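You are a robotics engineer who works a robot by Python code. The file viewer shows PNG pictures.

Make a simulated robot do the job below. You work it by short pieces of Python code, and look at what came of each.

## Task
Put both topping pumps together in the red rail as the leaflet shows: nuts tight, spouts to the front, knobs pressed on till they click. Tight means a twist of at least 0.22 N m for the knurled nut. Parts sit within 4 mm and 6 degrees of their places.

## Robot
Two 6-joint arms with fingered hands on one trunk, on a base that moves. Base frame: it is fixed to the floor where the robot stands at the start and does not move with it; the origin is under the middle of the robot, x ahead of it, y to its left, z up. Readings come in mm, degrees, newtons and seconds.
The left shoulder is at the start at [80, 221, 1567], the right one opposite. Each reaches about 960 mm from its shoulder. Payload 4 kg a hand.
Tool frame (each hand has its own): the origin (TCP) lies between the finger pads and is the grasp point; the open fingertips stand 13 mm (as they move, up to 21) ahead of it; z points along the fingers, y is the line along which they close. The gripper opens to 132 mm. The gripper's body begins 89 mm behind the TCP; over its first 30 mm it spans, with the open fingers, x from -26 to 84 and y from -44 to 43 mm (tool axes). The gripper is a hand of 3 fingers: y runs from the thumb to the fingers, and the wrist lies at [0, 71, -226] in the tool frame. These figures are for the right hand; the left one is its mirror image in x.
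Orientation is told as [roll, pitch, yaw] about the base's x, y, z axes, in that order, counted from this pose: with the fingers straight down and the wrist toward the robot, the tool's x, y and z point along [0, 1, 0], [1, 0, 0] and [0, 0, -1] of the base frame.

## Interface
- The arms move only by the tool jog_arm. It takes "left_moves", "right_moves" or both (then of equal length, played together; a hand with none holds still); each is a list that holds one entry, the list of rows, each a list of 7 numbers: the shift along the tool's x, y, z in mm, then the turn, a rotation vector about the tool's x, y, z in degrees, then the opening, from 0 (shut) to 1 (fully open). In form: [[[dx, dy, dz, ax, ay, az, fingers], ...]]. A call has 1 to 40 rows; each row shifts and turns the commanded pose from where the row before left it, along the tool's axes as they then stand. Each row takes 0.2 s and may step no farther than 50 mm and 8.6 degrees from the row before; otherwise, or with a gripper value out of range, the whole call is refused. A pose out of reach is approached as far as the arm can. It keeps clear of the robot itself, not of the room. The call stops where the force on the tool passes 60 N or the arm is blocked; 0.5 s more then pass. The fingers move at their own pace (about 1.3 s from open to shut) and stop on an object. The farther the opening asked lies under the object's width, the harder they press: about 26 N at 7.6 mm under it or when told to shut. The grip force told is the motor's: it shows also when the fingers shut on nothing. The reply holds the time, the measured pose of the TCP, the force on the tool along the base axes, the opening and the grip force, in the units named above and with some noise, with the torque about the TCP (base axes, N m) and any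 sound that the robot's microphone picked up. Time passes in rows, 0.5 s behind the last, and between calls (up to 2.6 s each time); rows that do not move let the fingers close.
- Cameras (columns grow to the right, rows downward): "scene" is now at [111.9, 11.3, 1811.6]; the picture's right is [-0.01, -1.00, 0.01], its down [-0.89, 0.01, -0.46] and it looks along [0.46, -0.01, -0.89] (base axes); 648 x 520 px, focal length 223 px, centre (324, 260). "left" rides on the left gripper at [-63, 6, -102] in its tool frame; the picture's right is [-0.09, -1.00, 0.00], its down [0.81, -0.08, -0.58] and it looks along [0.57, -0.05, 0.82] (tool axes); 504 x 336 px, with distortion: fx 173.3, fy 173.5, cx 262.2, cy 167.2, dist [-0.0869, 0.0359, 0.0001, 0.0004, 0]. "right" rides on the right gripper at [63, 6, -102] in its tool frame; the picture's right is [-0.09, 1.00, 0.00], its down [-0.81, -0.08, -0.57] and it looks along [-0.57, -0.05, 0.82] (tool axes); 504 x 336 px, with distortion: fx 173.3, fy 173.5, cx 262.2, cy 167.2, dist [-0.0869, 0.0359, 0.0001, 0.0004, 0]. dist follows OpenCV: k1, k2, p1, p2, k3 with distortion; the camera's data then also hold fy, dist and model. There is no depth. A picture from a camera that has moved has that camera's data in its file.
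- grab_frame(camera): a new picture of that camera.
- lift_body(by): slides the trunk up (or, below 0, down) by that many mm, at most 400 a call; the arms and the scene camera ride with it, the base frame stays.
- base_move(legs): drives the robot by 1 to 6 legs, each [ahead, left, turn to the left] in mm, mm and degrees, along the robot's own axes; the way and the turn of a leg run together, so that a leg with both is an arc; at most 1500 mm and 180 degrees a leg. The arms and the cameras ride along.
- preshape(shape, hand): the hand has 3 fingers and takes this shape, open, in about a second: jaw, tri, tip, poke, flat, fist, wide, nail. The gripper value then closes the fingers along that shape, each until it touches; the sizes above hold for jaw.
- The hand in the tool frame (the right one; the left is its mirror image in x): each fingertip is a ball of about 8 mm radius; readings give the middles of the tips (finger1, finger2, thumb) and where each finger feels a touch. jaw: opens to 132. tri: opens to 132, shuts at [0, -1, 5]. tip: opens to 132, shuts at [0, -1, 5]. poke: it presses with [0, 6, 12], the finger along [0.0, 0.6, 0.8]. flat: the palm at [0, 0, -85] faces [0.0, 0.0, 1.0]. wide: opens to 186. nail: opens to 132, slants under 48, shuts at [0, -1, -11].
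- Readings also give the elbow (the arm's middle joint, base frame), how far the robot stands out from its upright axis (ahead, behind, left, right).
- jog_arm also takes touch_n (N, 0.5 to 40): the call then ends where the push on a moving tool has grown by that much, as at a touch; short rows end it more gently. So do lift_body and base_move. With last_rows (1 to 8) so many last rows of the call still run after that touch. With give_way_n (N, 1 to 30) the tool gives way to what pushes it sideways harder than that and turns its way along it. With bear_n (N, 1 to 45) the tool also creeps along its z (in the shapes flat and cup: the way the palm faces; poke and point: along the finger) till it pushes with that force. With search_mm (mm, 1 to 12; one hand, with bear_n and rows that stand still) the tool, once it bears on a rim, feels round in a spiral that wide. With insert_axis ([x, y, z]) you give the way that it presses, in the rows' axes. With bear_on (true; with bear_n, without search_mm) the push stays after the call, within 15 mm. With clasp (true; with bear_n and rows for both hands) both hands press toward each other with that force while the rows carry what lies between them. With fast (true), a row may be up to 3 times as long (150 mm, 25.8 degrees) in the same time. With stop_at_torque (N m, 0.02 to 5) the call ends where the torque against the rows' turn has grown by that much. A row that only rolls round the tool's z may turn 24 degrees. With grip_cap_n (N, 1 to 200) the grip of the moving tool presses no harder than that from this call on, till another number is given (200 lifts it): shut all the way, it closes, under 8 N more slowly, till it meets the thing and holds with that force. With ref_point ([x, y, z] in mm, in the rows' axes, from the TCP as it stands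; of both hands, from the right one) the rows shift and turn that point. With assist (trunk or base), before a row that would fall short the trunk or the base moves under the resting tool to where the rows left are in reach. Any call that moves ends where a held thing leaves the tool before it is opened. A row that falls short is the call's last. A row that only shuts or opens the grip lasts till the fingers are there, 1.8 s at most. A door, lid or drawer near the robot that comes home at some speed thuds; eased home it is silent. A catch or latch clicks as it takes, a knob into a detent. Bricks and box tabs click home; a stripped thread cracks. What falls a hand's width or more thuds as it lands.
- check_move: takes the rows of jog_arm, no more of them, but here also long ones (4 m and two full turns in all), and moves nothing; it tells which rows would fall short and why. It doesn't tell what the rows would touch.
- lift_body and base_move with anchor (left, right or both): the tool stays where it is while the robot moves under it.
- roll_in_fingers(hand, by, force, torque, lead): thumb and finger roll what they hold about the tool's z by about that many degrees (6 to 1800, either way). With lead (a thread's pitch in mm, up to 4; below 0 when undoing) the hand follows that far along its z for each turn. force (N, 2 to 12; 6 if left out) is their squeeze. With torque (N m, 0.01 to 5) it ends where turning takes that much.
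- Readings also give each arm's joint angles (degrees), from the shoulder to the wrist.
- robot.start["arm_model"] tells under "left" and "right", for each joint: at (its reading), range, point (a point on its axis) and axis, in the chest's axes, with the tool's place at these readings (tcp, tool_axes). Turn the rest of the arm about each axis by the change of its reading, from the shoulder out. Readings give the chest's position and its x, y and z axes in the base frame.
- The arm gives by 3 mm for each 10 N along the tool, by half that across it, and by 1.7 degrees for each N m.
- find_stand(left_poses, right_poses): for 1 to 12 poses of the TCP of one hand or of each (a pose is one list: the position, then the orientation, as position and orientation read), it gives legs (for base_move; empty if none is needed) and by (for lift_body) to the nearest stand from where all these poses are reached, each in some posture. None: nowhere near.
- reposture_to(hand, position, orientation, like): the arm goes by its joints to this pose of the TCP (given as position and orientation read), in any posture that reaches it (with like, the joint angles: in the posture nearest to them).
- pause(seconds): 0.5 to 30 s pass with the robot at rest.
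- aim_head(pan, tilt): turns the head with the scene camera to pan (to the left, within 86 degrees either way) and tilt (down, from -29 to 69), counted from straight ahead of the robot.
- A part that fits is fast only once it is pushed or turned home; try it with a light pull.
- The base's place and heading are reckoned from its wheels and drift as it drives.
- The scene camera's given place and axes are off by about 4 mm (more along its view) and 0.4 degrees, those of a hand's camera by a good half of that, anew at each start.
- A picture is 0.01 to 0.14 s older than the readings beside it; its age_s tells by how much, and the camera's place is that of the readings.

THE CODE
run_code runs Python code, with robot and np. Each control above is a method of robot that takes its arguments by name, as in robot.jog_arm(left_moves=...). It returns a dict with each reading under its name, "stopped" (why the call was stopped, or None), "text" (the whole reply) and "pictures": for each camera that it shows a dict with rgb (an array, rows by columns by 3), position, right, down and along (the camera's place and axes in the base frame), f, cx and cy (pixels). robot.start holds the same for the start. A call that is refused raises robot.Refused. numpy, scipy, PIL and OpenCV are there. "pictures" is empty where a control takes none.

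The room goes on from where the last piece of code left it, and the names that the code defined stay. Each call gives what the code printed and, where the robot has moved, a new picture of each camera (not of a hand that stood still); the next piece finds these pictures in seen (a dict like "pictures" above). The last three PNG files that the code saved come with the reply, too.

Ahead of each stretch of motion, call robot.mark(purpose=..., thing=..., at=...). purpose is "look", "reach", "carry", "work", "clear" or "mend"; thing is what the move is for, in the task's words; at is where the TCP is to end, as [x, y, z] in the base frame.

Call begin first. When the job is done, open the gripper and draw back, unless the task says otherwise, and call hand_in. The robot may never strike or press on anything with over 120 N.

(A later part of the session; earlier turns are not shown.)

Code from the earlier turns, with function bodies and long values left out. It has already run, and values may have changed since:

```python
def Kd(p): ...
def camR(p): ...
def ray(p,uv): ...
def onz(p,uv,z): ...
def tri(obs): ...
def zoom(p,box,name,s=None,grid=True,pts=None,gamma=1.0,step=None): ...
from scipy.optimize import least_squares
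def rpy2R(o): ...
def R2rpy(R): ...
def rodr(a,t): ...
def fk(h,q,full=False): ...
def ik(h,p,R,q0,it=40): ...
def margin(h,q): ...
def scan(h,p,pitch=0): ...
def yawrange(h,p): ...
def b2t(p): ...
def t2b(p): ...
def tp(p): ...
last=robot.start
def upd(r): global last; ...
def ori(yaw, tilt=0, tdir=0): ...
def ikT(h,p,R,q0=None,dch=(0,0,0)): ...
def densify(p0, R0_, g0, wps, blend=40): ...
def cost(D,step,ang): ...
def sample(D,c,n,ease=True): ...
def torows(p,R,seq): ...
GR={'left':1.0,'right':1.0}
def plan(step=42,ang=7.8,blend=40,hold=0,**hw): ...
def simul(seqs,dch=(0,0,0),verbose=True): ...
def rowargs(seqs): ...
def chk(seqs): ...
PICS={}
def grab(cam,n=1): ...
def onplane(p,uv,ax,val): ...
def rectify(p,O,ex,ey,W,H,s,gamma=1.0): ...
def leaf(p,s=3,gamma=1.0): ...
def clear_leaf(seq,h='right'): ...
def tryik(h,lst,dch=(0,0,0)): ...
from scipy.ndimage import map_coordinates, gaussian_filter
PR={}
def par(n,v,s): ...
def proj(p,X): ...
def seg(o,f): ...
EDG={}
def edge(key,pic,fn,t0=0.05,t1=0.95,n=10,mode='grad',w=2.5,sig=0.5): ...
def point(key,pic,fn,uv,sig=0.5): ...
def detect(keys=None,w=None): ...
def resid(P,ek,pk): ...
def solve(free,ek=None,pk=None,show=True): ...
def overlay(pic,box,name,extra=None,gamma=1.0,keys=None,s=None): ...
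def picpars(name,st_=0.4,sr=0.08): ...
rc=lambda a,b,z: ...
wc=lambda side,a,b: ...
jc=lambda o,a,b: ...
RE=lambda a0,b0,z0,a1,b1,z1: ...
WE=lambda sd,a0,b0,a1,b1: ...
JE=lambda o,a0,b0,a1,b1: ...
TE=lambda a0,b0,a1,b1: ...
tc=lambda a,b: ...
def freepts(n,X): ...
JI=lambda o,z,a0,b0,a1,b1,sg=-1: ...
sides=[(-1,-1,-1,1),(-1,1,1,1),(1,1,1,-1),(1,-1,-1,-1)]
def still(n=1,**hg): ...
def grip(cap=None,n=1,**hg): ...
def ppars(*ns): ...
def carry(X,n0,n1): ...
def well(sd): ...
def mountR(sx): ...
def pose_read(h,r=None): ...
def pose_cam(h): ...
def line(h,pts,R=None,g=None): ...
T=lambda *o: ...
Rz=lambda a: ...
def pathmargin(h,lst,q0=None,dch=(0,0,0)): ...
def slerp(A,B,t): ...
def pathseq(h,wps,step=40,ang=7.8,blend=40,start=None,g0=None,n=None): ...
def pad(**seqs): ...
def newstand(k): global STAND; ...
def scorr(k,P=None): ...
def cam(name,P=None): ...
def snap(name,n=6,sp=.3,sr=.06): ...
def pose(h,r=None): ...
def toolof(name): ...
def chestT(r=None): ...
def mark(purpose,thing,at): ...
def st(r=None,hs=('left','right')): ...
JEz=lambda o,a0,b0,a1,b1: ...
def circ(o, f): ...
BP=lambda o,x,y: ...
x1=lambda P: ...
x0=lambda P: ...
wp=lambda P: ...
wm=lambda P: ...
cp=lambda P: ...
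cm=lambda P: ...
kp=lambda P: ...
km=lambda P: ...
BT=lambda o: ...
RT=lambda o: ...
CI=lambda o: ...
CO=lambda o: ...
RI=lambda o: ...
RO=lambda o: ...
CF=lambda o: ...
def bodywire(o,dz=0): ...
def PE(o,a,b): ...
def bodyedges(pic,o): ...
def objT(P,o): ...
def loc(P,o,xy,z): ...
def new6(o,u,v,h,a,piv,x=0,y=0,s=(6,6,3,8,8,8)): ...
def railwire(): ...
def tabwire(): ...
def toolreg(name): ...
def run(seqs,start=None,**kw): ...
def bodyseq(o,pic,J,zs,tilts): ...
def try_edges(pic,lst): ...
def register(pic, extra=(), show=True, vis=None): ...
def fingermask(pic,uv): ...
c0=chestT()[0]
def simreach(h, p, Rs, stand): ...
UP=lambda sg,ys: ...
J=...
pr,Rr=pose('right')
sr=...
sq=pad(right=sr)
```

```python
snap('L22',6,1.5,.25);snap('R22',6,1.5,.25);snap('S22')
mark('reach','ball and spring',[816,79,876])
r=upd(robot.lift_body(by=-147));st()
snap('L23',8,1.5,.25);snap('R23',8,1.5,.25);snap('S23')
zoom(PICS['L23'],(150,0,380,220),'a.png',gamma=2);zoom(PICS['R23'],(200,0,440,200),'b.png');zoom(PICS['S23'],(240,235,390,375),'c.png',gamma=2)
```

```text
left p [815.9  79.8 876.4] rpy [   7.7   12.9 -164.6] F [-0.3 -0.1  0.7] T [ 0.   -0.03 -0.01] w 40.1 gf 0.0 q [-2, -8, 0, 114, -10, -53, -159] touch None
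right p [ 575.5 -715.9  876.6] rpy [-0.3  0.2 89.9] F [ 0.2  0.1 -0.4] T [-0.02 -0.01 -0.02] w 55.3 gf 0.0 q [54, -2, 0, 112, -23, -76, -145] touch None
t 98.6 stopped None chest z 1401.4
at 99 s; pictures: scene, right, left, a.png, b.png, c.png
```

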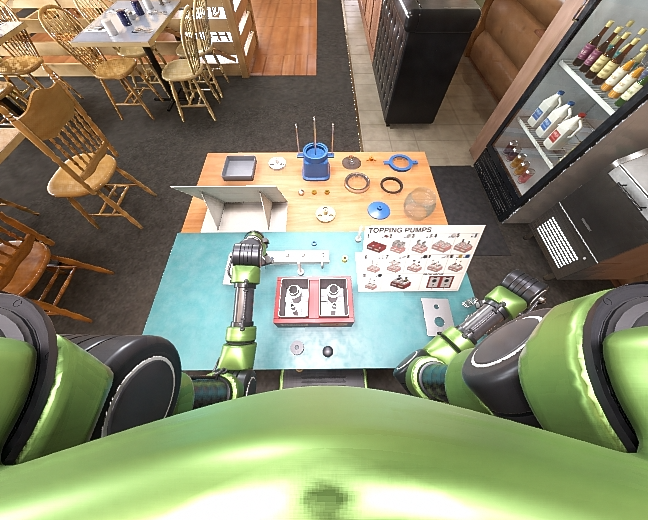

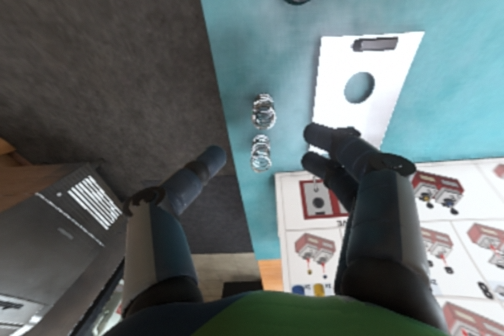

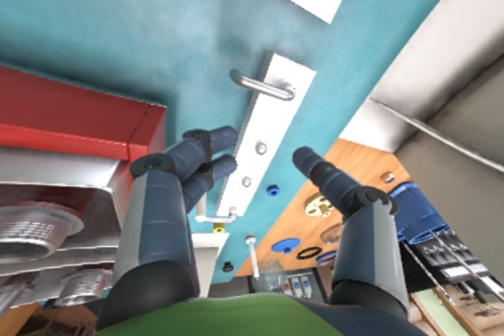

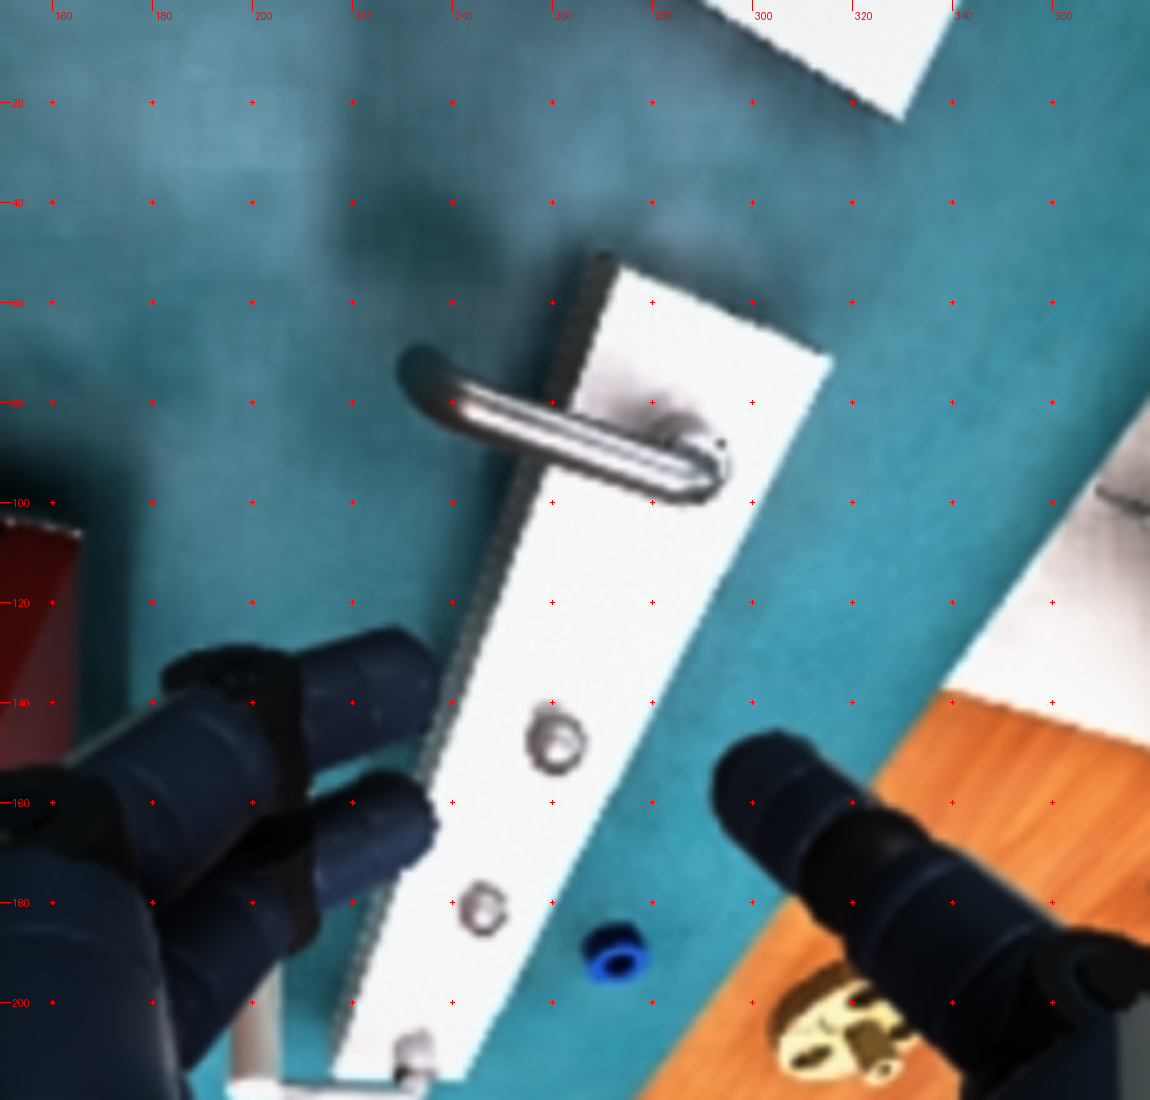

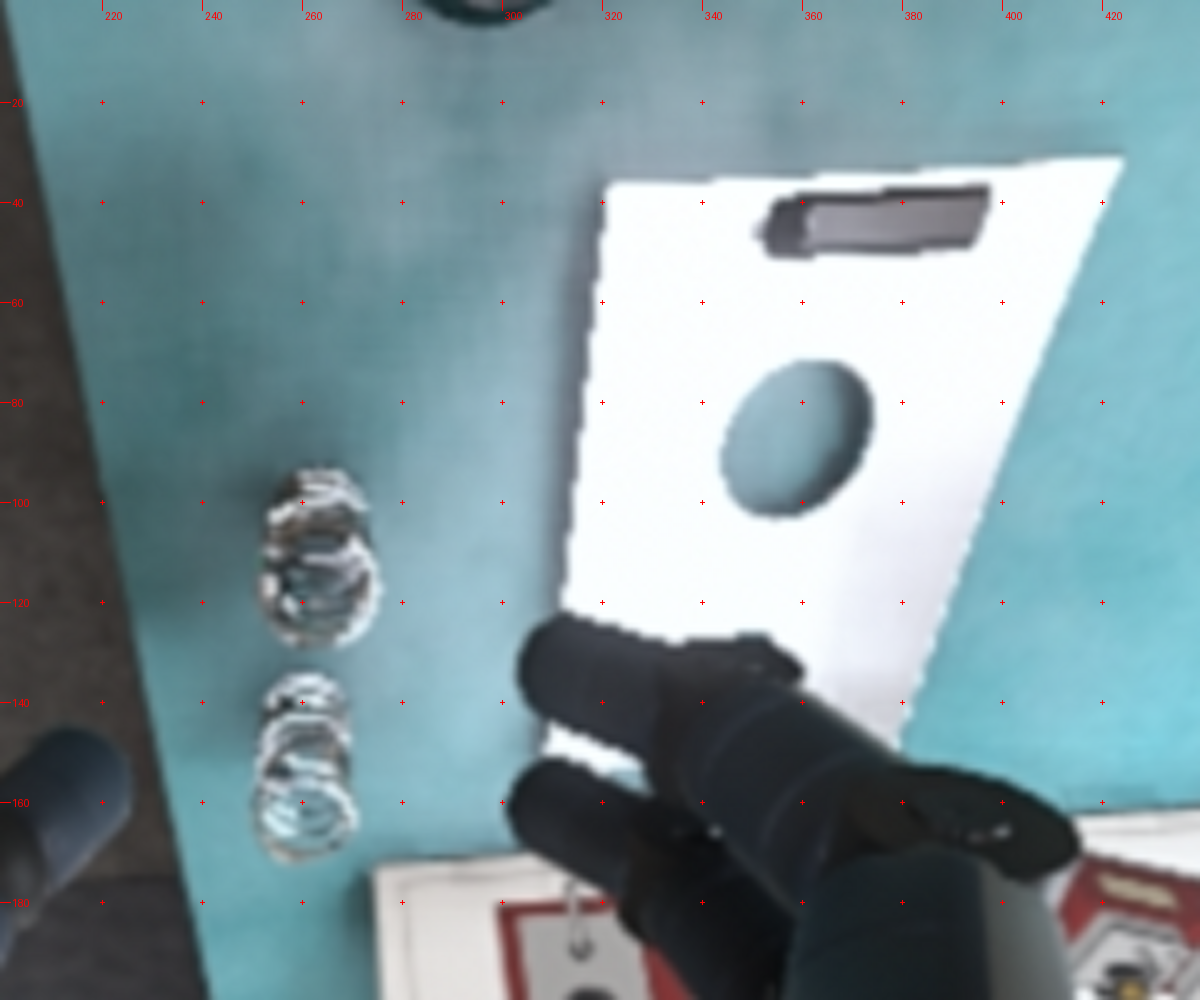

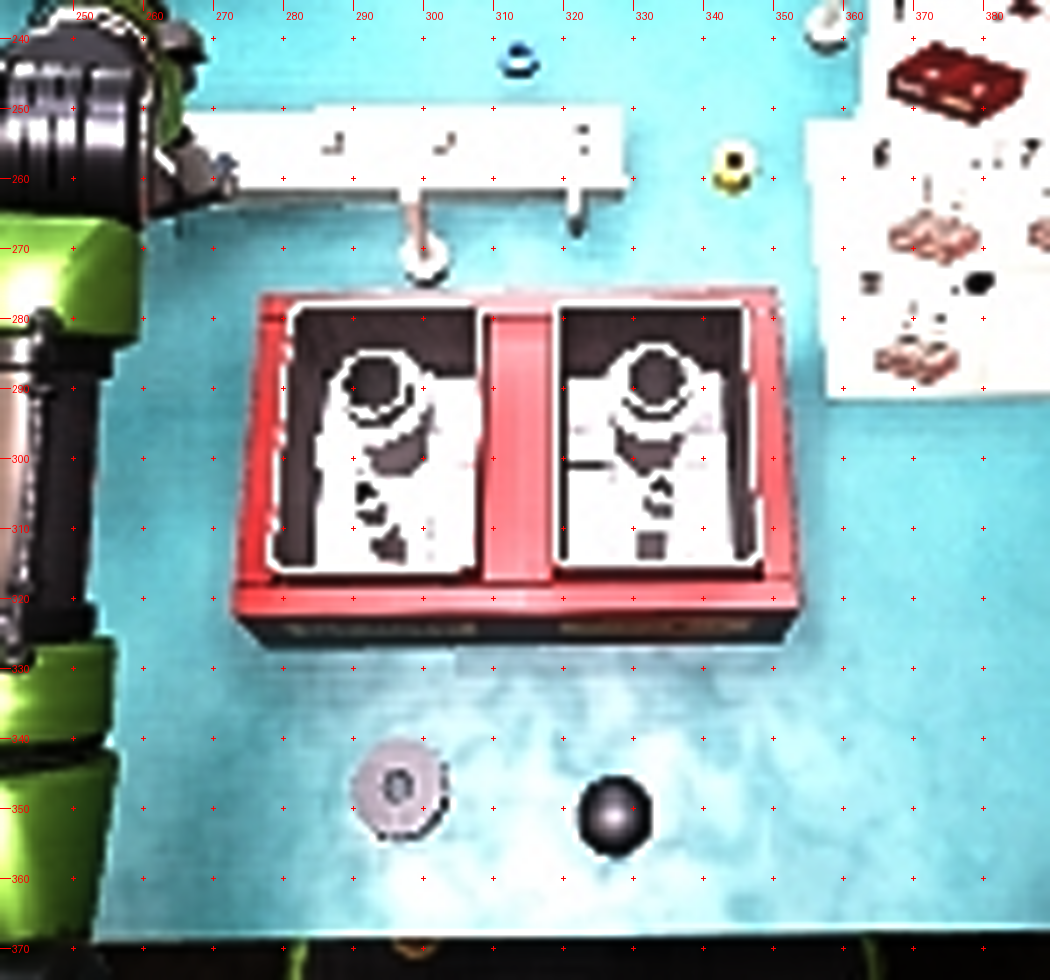

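```python
def railedges(pic,vis,w=2.5):
    L=[(RE(-1,1,'rz',-1,-1,'rz'),'red'),(RE(-1,-1,'rz',1,-1,'rz'),'red'),(RE(1,-1,'rz',1,1,'rz'),'red'),(RE(-1,1,'rz',1,1,'rz'),'red')]
    L+=[(JEz(o,*s),'ridge') for o in ('JL','JR') for s in sides]
    L+=[(RE(-1,1,'rb',-1,-1,'rb'),'red'),(RE(-1,1,'rb',1,1,'rb'),'red'),(RE(-1,-1,'rb',1,-1,'rb'),'red'),(RE(1,1,'rb',1,1,'rz'),'red')]
    return try_edges(pic,[(L[i][0],t0,t1,n,L[i][1] if m is None else m,w) for (i,t0,t1,n,m) in [(tuple(v)+(None,))[:5] for v in vis]])
picpars('S23',.5,.05);picpars('S22',.5,.05)
k1=railedges('S23',[(1,.05,.95,10),(2,.05,.95,12),(3,.05,.95,10),(12,.05,.95,12),(4,.15,.85,6),(5,.15,.85,8),(8,.15,.85,6),(11,.15,.85,8)],1.5)
k2=railedges('L23',[(3,.3,.95,10,'grad'),(13,.3,.95,10),(15,.1,.6,5),(5,.3,.85,8,'grad')],3)
k3=try_edges('R23',[(TE(0,-1,1,-1),.1,.65,10,'grad',3)])+try_edges('R22',[(TE(0,-1,1,-1),.1,.9,10,'grad',3)])
point('c1','R23',lambda P:np.array([[P['lidRhu'],P['lidRhv'],P['lidRhz']]]),(359,87.3));point('c2','R22',lambda P:np.array([[P['lidRhu'],P['lidRhv'],P['lidRhz']]]),(324.7,74))
for it in range(2): detect(k1+k2+k3);solve(['s2u','s2v','s2a']+ppars('S23','L23','R23','R22'),k1+k2+k3,['c1','c2'],show=it==1)
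print([[round(PR[k],2) for k in ppars(n)] for n in ('L23','R23','R22')])
print('ballL',onz(cam('L23'),(260.7,147.8),774),'ballR',onz(cam('L23'),(246,181.3),774),T(('L23',(260.7,147.8)),('L19',(306.5,226.3)),('L9',(279,232))))
for n,b,t in (('A',(263,102),(263.7,118)),('B',(260.7,141),(260.7,163))): print(n,onz(cam('R23'),b,742),onz(cam('R23'),t,799))
print('barrels',onz(cam('S23'),(292.7,289),884),onz(cam('S23'),(333,288.5),884))
overlay('L23',(0,40,330,320),'a.png',extra=bodywire('iL'));overlay('S23',(265,265,365,335),'b.png')
```

```text
s2u=-0.50±0.78  s2v=1.35±0.72  s2a=0.18±0.10
rms px {'S23_4x': 0.56, 'S23_6x': 0.79, 'L23_2x': 0.78, 'c2': 0.61}
[[-0.46, -1.67, -1.88, 0.17, 0.05, 0.03], [0.82, 0.26, -1.2, -0.04, 0.04, -0.03], [0.07, 0.97, -1.2, 0.03, 0.14, 0.08]]
ballL [855.2   21.67 774.  ] ballR [854.85 -47.33 774.  ] (array([857.52,  19.11, 773.43]), [2.3622350344217815, 1.6216242555405171, 0.7449961019148144])
A [ 576.56 -714.48  742.  ] [ 578.93 -713.83  799.  ]
B [ 634.2  -722.91  742.  ] [ 636.38 -722.38  799.  ]
barrels [658.43 -29.99 884.  ] [ 658.14 -173.46  884.  ]
at 99 s; pictures: a.png, b.png
```

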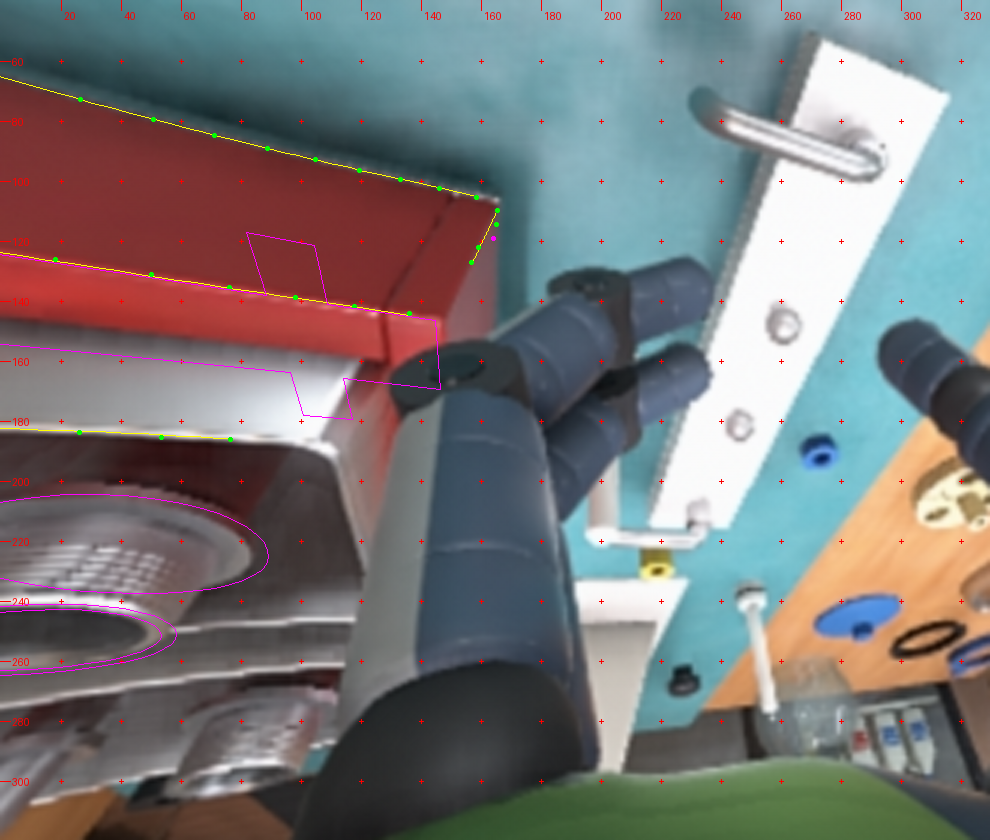

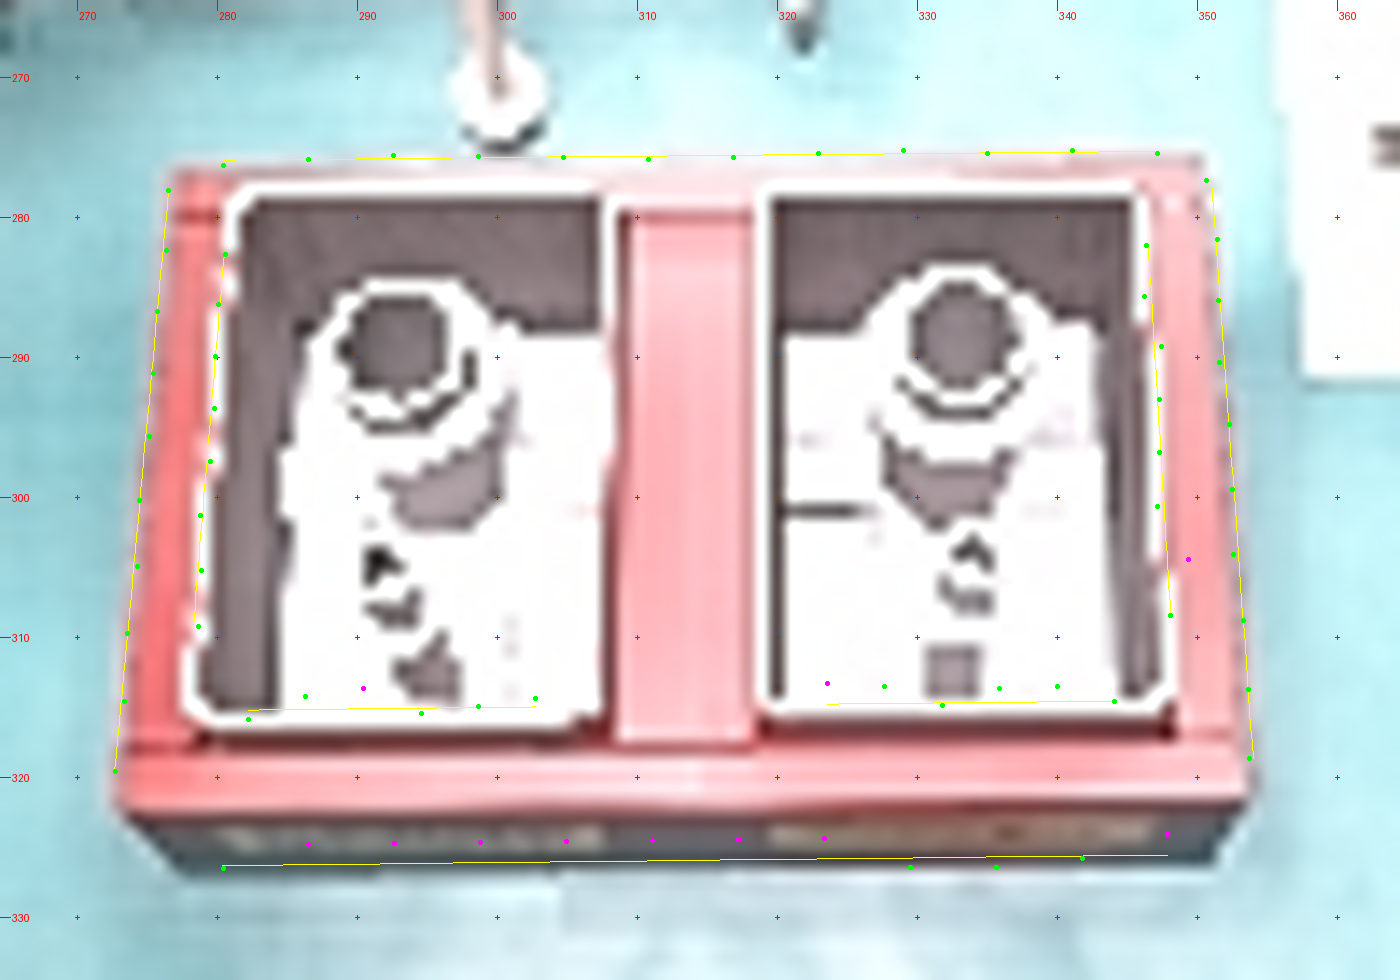

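```python
def intool(pic,X):
    p,R=toolreg(pic);return (np.atleast_2d(X)-p)@R
print('barrel in tool R',intool('R20',loc(PR,'hR',[0,0],856)),'L',intool('L18',loc(PR,'hL',[0,0],856)))
mark('reach','left ball',[856.5,20,781])
upd(robot.preshape(shape='tri',hand='left'));GR['left']=1.0;print(last['left_fingertips'])
H=toolreg('R23');HL=toolreg('L23')
sl=pathseq('left',[([845,40,868],None,None),([856,20.5,840],ori(-120),0.3),([856,20.5,818],ori(-120),0.27)],start=HL,blend=15)
sr=pathseq('right',[([578,-714.3,850],ori(90),0.38),([578,-714.3,822],ori(90),0.38)],start=H,n=len(sl))
sq=pad(left=sl+[sl[-1]],right=sr)
if simul(sq): r=run(sq,start={'left':HL,'right':H});print(last['left_fingertips'])
```

```text
barrel in tool R [[-0.85  4.27  4.11]] L [[-3.55  2.62  4.78]]
[[-11.3, 72.1, 5.6], [11.7, 70.8, 6.2], [0.0, -73.9, 5.3]]
left rows 9 min margin 19.1 at 0 [-2, -4, 0, 110, -14, -56, -153] max err 0.0 end [-14, 16, 0, 80, -38, -84, -106]
right rows 9 min margin 29.5 at 0 [51, -2, 0, 112, -24, -77, -143] max err 0.0 end [51, -3, 0, 105, -26, -70, -139]
left p [856.4  21.6 819.6] rpy [   0.2   -0.  -119.9] F [-0.4  0.4 -1.3] T [-0.01  0.    0.01] w 33.1 gf 0.1 q [-15, 14, 0, 83, -39, -86, -105] touch None
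right p [ 576.8 -714.3  822.3] rpy [-0.2  0.1 90.2] F [ 0.3 -0.6 -0.8] T [ 0.01  0.01 -0.03] w 50.3 gf 0.2 q [54, -4, 0, 104, -24, -68, -141] touch None
t 101.9 stopped None chest z 1401.3
[[-12.3, 23.9, 5.2], [11.6, 24.2, 5.0], [-0.2, -23.7, 3.4]]
at 102 s; pictures: scene, right, left
```

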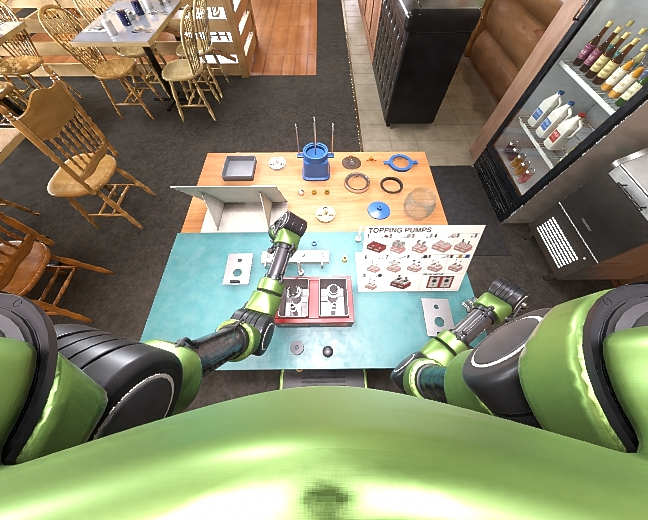

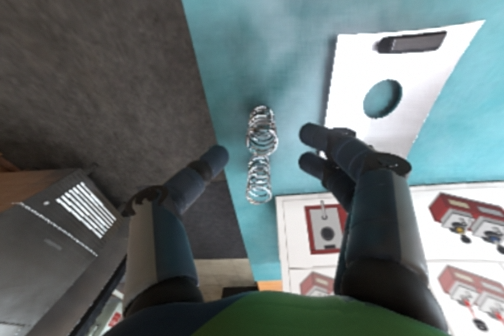

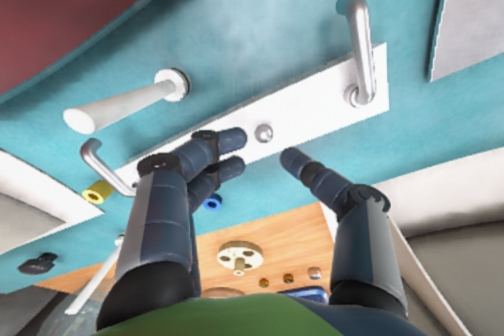

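```python
snap('L24',8,1.5,.25);snap('R24',8,1.5,.25)
def fitcircle(pic,uv0,r0,mode='grad',w=3,t=(0,1),n=24):
    img=PICS[pic]['rgb'].astype(float);c=np.array(uv0,float);r=r0
    for it in range(3):
        pts=[]
        for a in 2*np.pi*np.linspace(*t,n,endpoint=False):
            d=np.array([np.cos(a),np.sin(a)]);s=np.arange(r-w-1,r+w+1,.125);X=c+s[:,None]*d
            pr=gaussian_filter(np.stack([map_coordinates(img[...,k],[X[:,1],X[:,0]],order=1) for k in range(3)],1),(4,0))
            sc={'grad':np.linalg.norm(np.gradient(pr,axis=0),axis=1),'up':np.gradient(pr.sum(1)),'dn':-np.gradient(pr.sum(1))}[mode][8:-8];pts.append(X[8+np.argmax(sc)])
        pts=np.array(pts);s=least_squares(lambda x:np.linalg.norm(pts-x[:2],axis=1)-x[2],[*c,r],loss='cauchy',f_scale=.5);c,r=s.x[:2],s.x[2];w=min(w,2)
    return c,r
c,r=fitcircle('L24',(263.5,133),9.5,'up');print(c,r)
X=onz(cam('L24'),c,774);print(X,intool('L24',X),'dia',2*r/173.3*np.linalg.norm(X-cam('L24')['position']))
print(T(('L24',c),('L23',(260.7,147.8))))
zoom(PICS['L24'],(200,90,330,190),'a.png',gamma=2);zoom(PICS['R24'],(220,95,310,215),'b.png');zoom(PICS['L24'],(0,50,240,300),'c.png')
```

```text
[263.45 133.06] 9.513883929820773
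[858.51  20.59 774.  ] [[ 2.19 -0.18 45.64]] dia 17.964903073191632
(array([857.82,  20.11, 771.8 ]), [1.4691395827936369, 1.4691395827936566])
at 102 s; pictures: a.png, b.png, c.png
```

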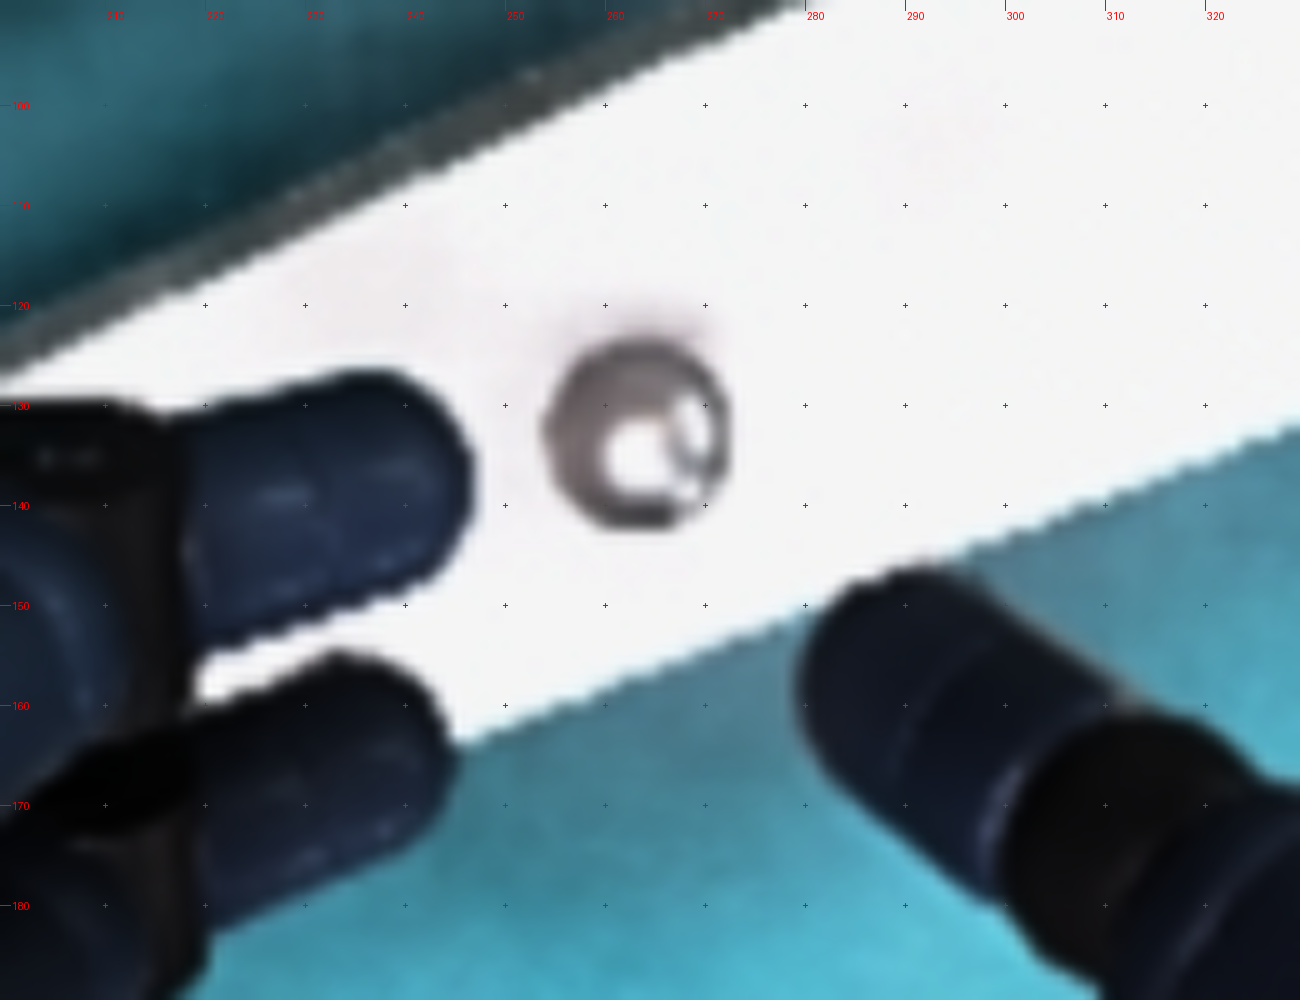

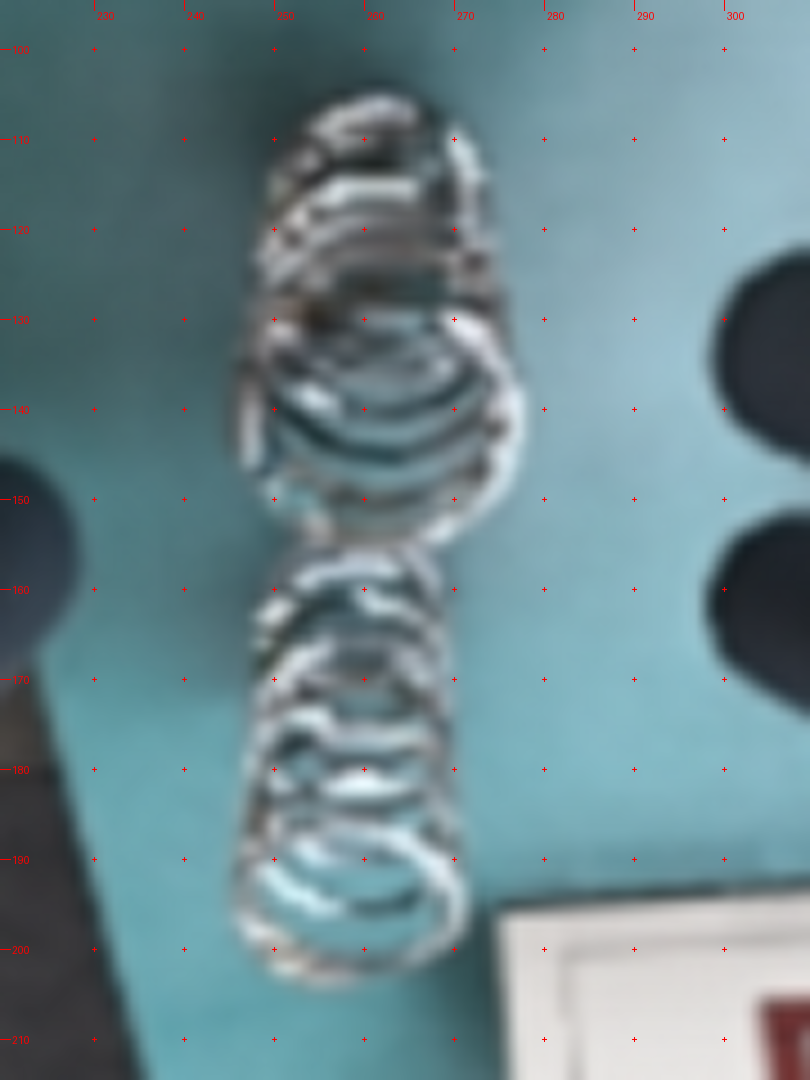

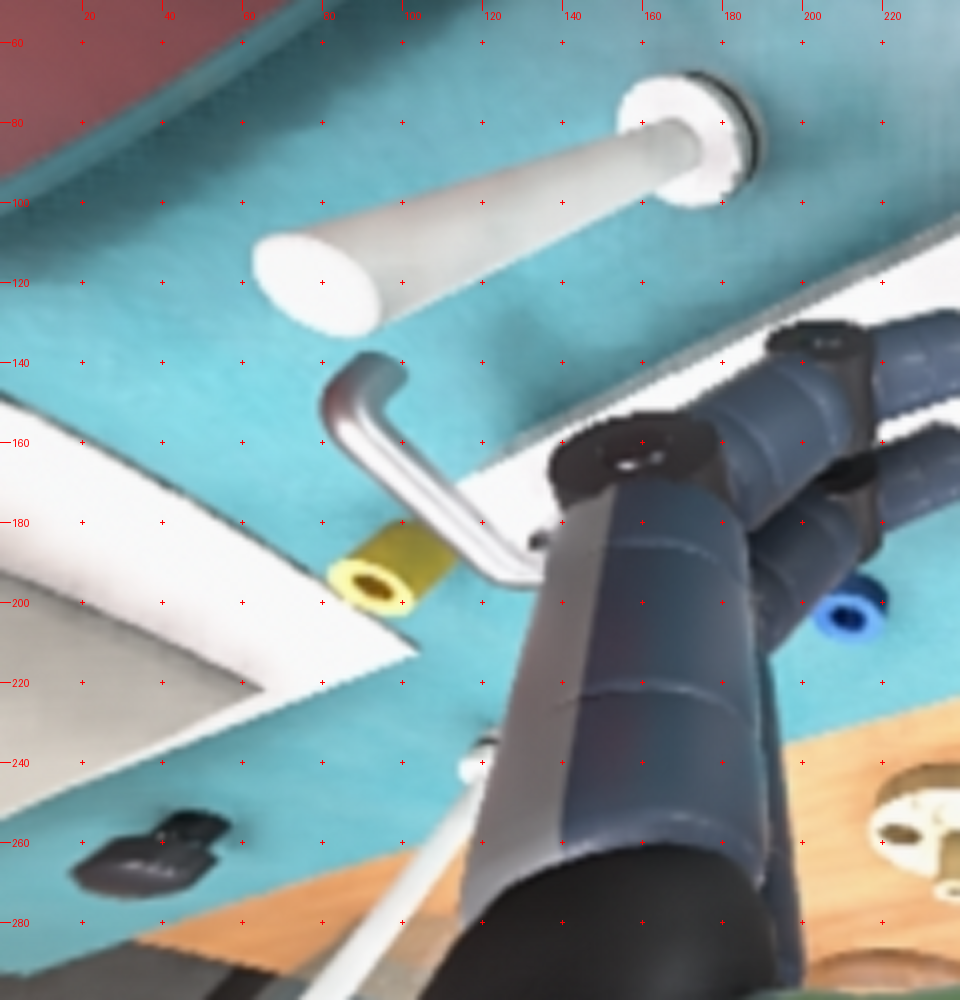

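```python
def tipcheck(pic,h,guess,ts):
    p,R=toolreg(pic);out=[]
    for tip,g,t in zip(last[h+'_fingertips'],guess,ts):
        X=p+R@np.array(tip);uv=proj(cam(pic),X)[0];d=np.linalg.norm(X-cam(pic)['position'])
        c,r=fitcircle(pic,uv,8*173.3/d,'grad',3,t,14);print(tip,'proj',uv.round(1),'seen',c.round(1),'r mm %.1f'%(r*d/173.3))
tipcheck('L24','left',[0]*3,[(-.25,.2),(-.25,.2),(.35,.8)])
tipcheck('R24','right',[0]*3,[(.3,.75),(.3,.75),(-.3,.15)])
for z in (797,799,801): X=onz(cam('R24'),(261.7,141.5),z);print(X,intool('R24',X),2*16.2/173.3*np.linalg.norm(X-cam('R24')['position']))
print(intool('R24',onz(cam('R24'),(261.5,115.7),742)),T(('R24',(261.7,141.5)),('R23',(263.7,118)),('R10',(81,178))))
print('B',onz(cam('R24'),(258.3,195),799),onz(cam('R24'),(259,163.5),742))
```

```text
[-12.3, 23.9, 5.2] proj [230.5 134.4] seen [235.5 137.8] r mm 7.9
[11.6, 24.2, 5.0] proj [230.4 163.5] seen [232.1 162.3] r mm 8.3
[-0.2, -23.7, 3.4] proj [296.  156.5] seen [288.7 155.7] r mm 6.2
[12.1, 33.0, 5.3] proj [308.  131.8] seen [310.2 133.9] r mm 8.3
[-12.5, 32.5, 4.4] proj [305.8 162.5] seen [308.3 161.8] r mm 8.0
[-0.4, -34.5, 4.3] proj [215.3 155.8] seen [216.8 156.3] r mm 8.9
[ 579.23 -714.62  797.  ] [[-2.32 -0.26 25.29]] 27.204171573874515
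[ 578.24 -714.52  799.  ] [[-1.34 -0.16 23.29]] 26.786115570660684
[ 577.25 -714.41  801.  ] [[-0.35 -0.05 21.28]] 26.36805956744685
[[ 1.51 -0.39 80.28]] (array([ 577.42, -714.17,  801.08]), [0.30713088973258074, 0.8497833329004939, 0.5817659898729667])
B [ 637.94 -723.44  799.  ] [ 637.46 -723.8   742.  ]
at 102 s; pictures: none, as the robot has not moved
```

```python
pl,Rl=pose('left');pr,Rr=pose('right')
tl=pl+Rl@[2.0,-2.0,0];tr=pr+Rr@[-0.3,-3.1,0]
sl=line('left',[([*tl[:2],805],15),([*tl[:2],786],19),([*tl[:2],777],1.3)])['left']
sr=line('right',[([*tr[:2],810],13),([*tr[:2],796],14)])['right']
mark('reach','ball and spring',[*tl[:2],780])
r=run(pad(left=sl,right=sr),touch_n=2.5)
snap('L25',6,1.5,.25);snap('R25',6,1.5,.25)
zoom(PICS['L25'],(200,110,330,200),'a.png',gamma=2);zoom(PICS['R25'],(200,100,330,200),'b.png');print(last['left_fingertips'])
```

```text
left p [858.9  20.9 781.5] rpy [   0.1    0.  -119.8] F [ 0.4  0.1 -0.2] T [ 0.01  0.02 -0.03] w 36.1 gf 0.1 q [-15, 15, 0, 75, -39, -80, -101] touch [None, [10.7, 25.0, 13.9], None]
right p [ 576.5 -717.9  795.3] rpy [-0.1  0.1 90.1] F [-0.   0.5 -0.2] T [ 0.    0.01 -0.02] w 50.3 gf 0.1 q [54, -3, 0, 100, -24, -64, -139] touch None
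t 105.2 stopped stopped in row 9 (left hand): the force on the tool changed by as much as was asked; the commanded pose now lies on the row's line, as far along as the tool got chest z 1401.3
[[-11.9, 26.0, 5.0], [12.0, 26.5, 5.1], [-0.5, -26.4, 4.0]]
at 105 s; pictures: scene, right, left, a.png, b.png
```

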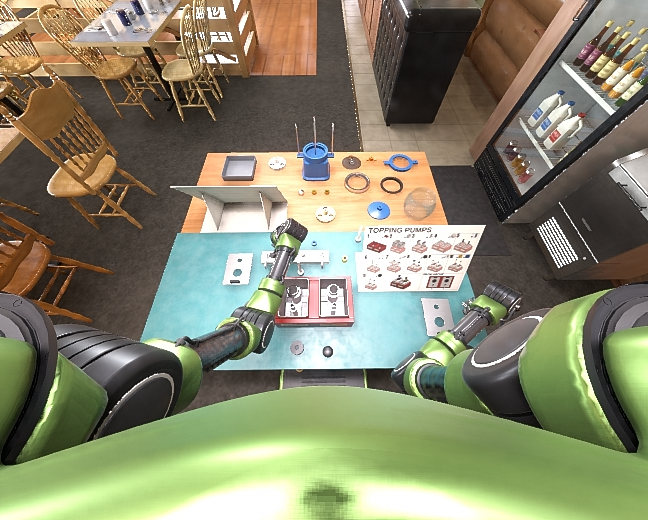

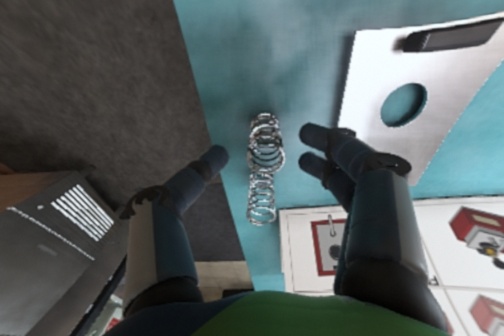

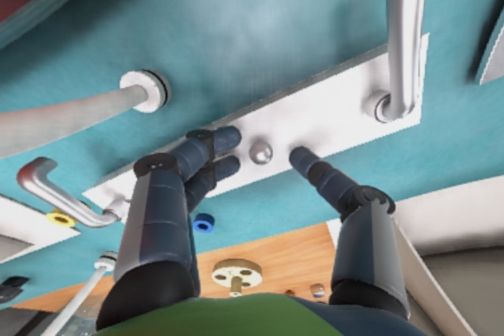

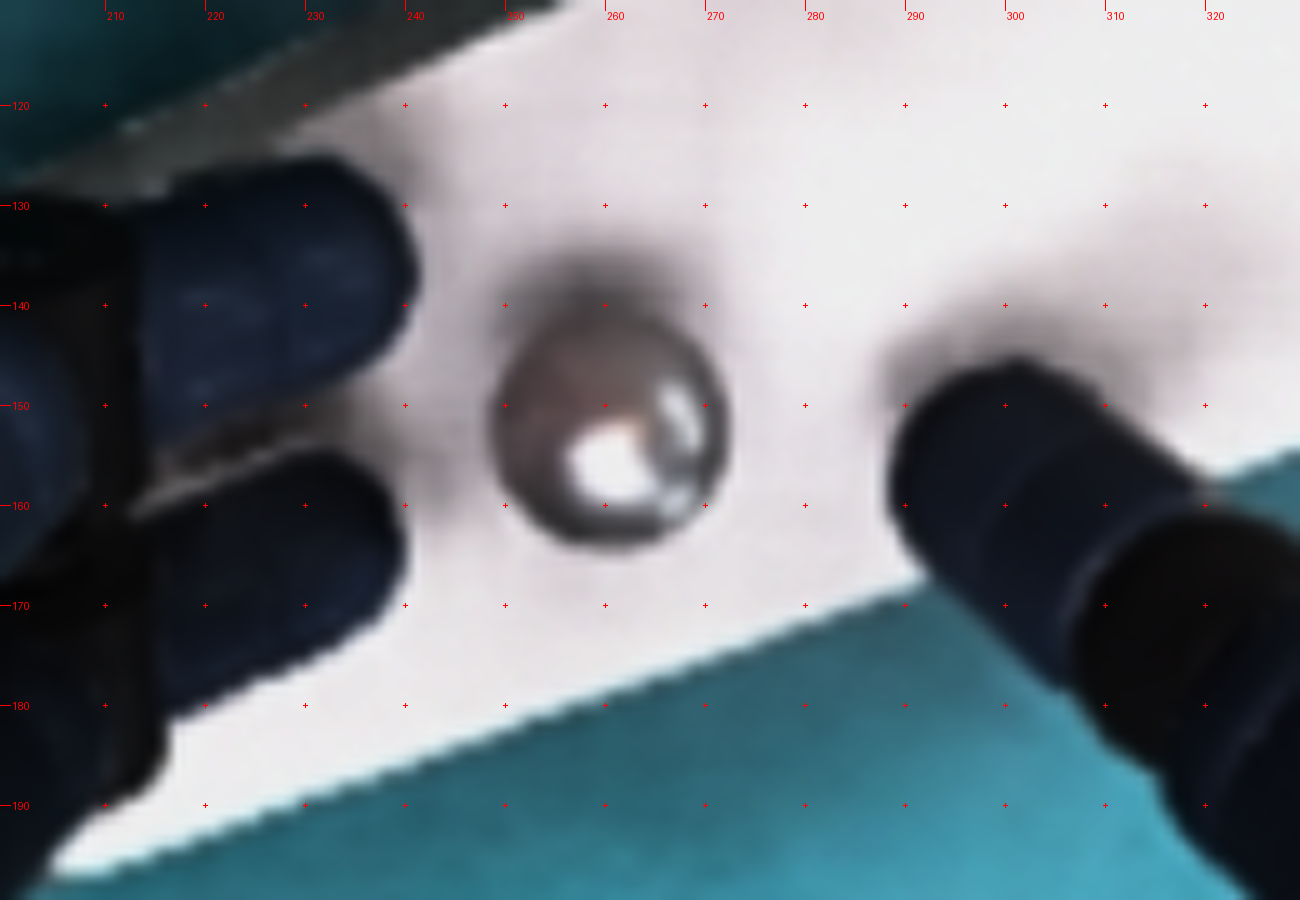

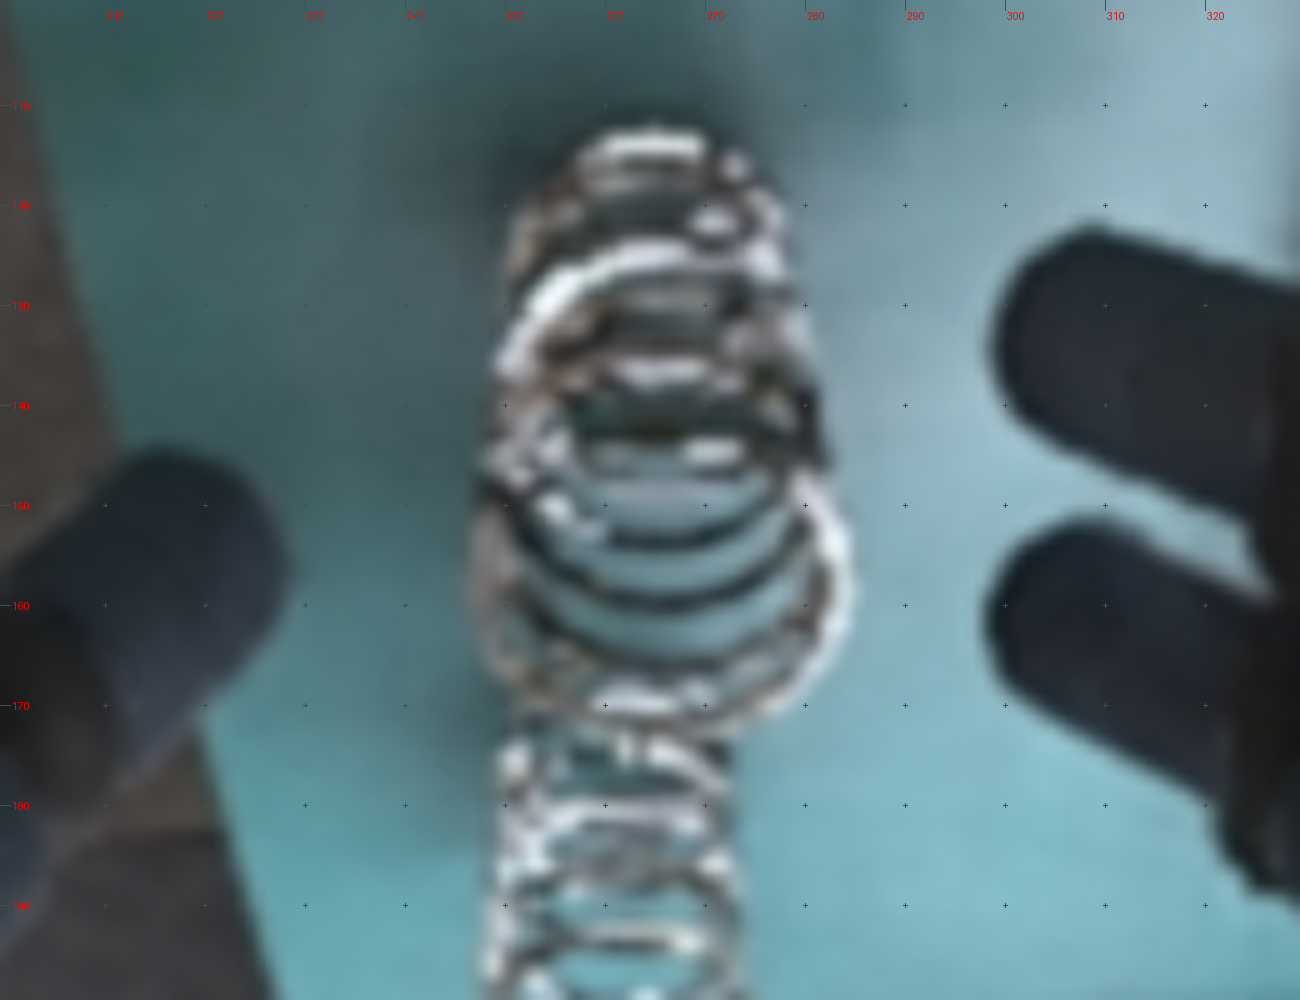

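```python
r=grip(cap=7,left=0,right=0)
snap('L26',6,1.5,.25);snap('R26',6,1.5,.25)
zoom(PICS['L26'],(200,110,330,200),'a.png',gamma=1.3);zoom(PICS['R26'],(200,100,330,200),'b.png')
```

```text
left p [859.2  21.  781.7] rpy [   0.1    0.1 -119.8] F [-0.1 -0.4  0.3] T [ 0.01 -0.    0.  ] w 10.3 gf 6.6 q [-15, 15, 0, 75, -39, -80, -101] touch [[-7.4, 7.2, 6.2], [7.3, 8.5, 6.8], [-0.1, -7.1, 5.1]]
right p [ 576.2 -718.   795.3] rpy [-0.1  0.1 90.1] F [ 0.1 -0.2  0.2] T [0.   0.01 0.01] w 19.8 gf 7.0 q [54, -3, 0, 100, -24, -64, -139] touch [[9.1, 12.2, 5.0], [-6.8, 13.2, 5.5], [0.9, -11.3, 3.1]]
t 107.4 stopped None chest z 1401.3
left tips [[-11.9, 11.2, 5.2], [12.1, 12.1, 4.5], [-0.7, -14.5, 3.2]]
right tips [[12.5, 18.1, 5.5], [-12.3, 17.1, 4.8], [0.2, -18.1, 3.7]]
at 107 s; pictures: scene, right, left, a.png, b.png
```

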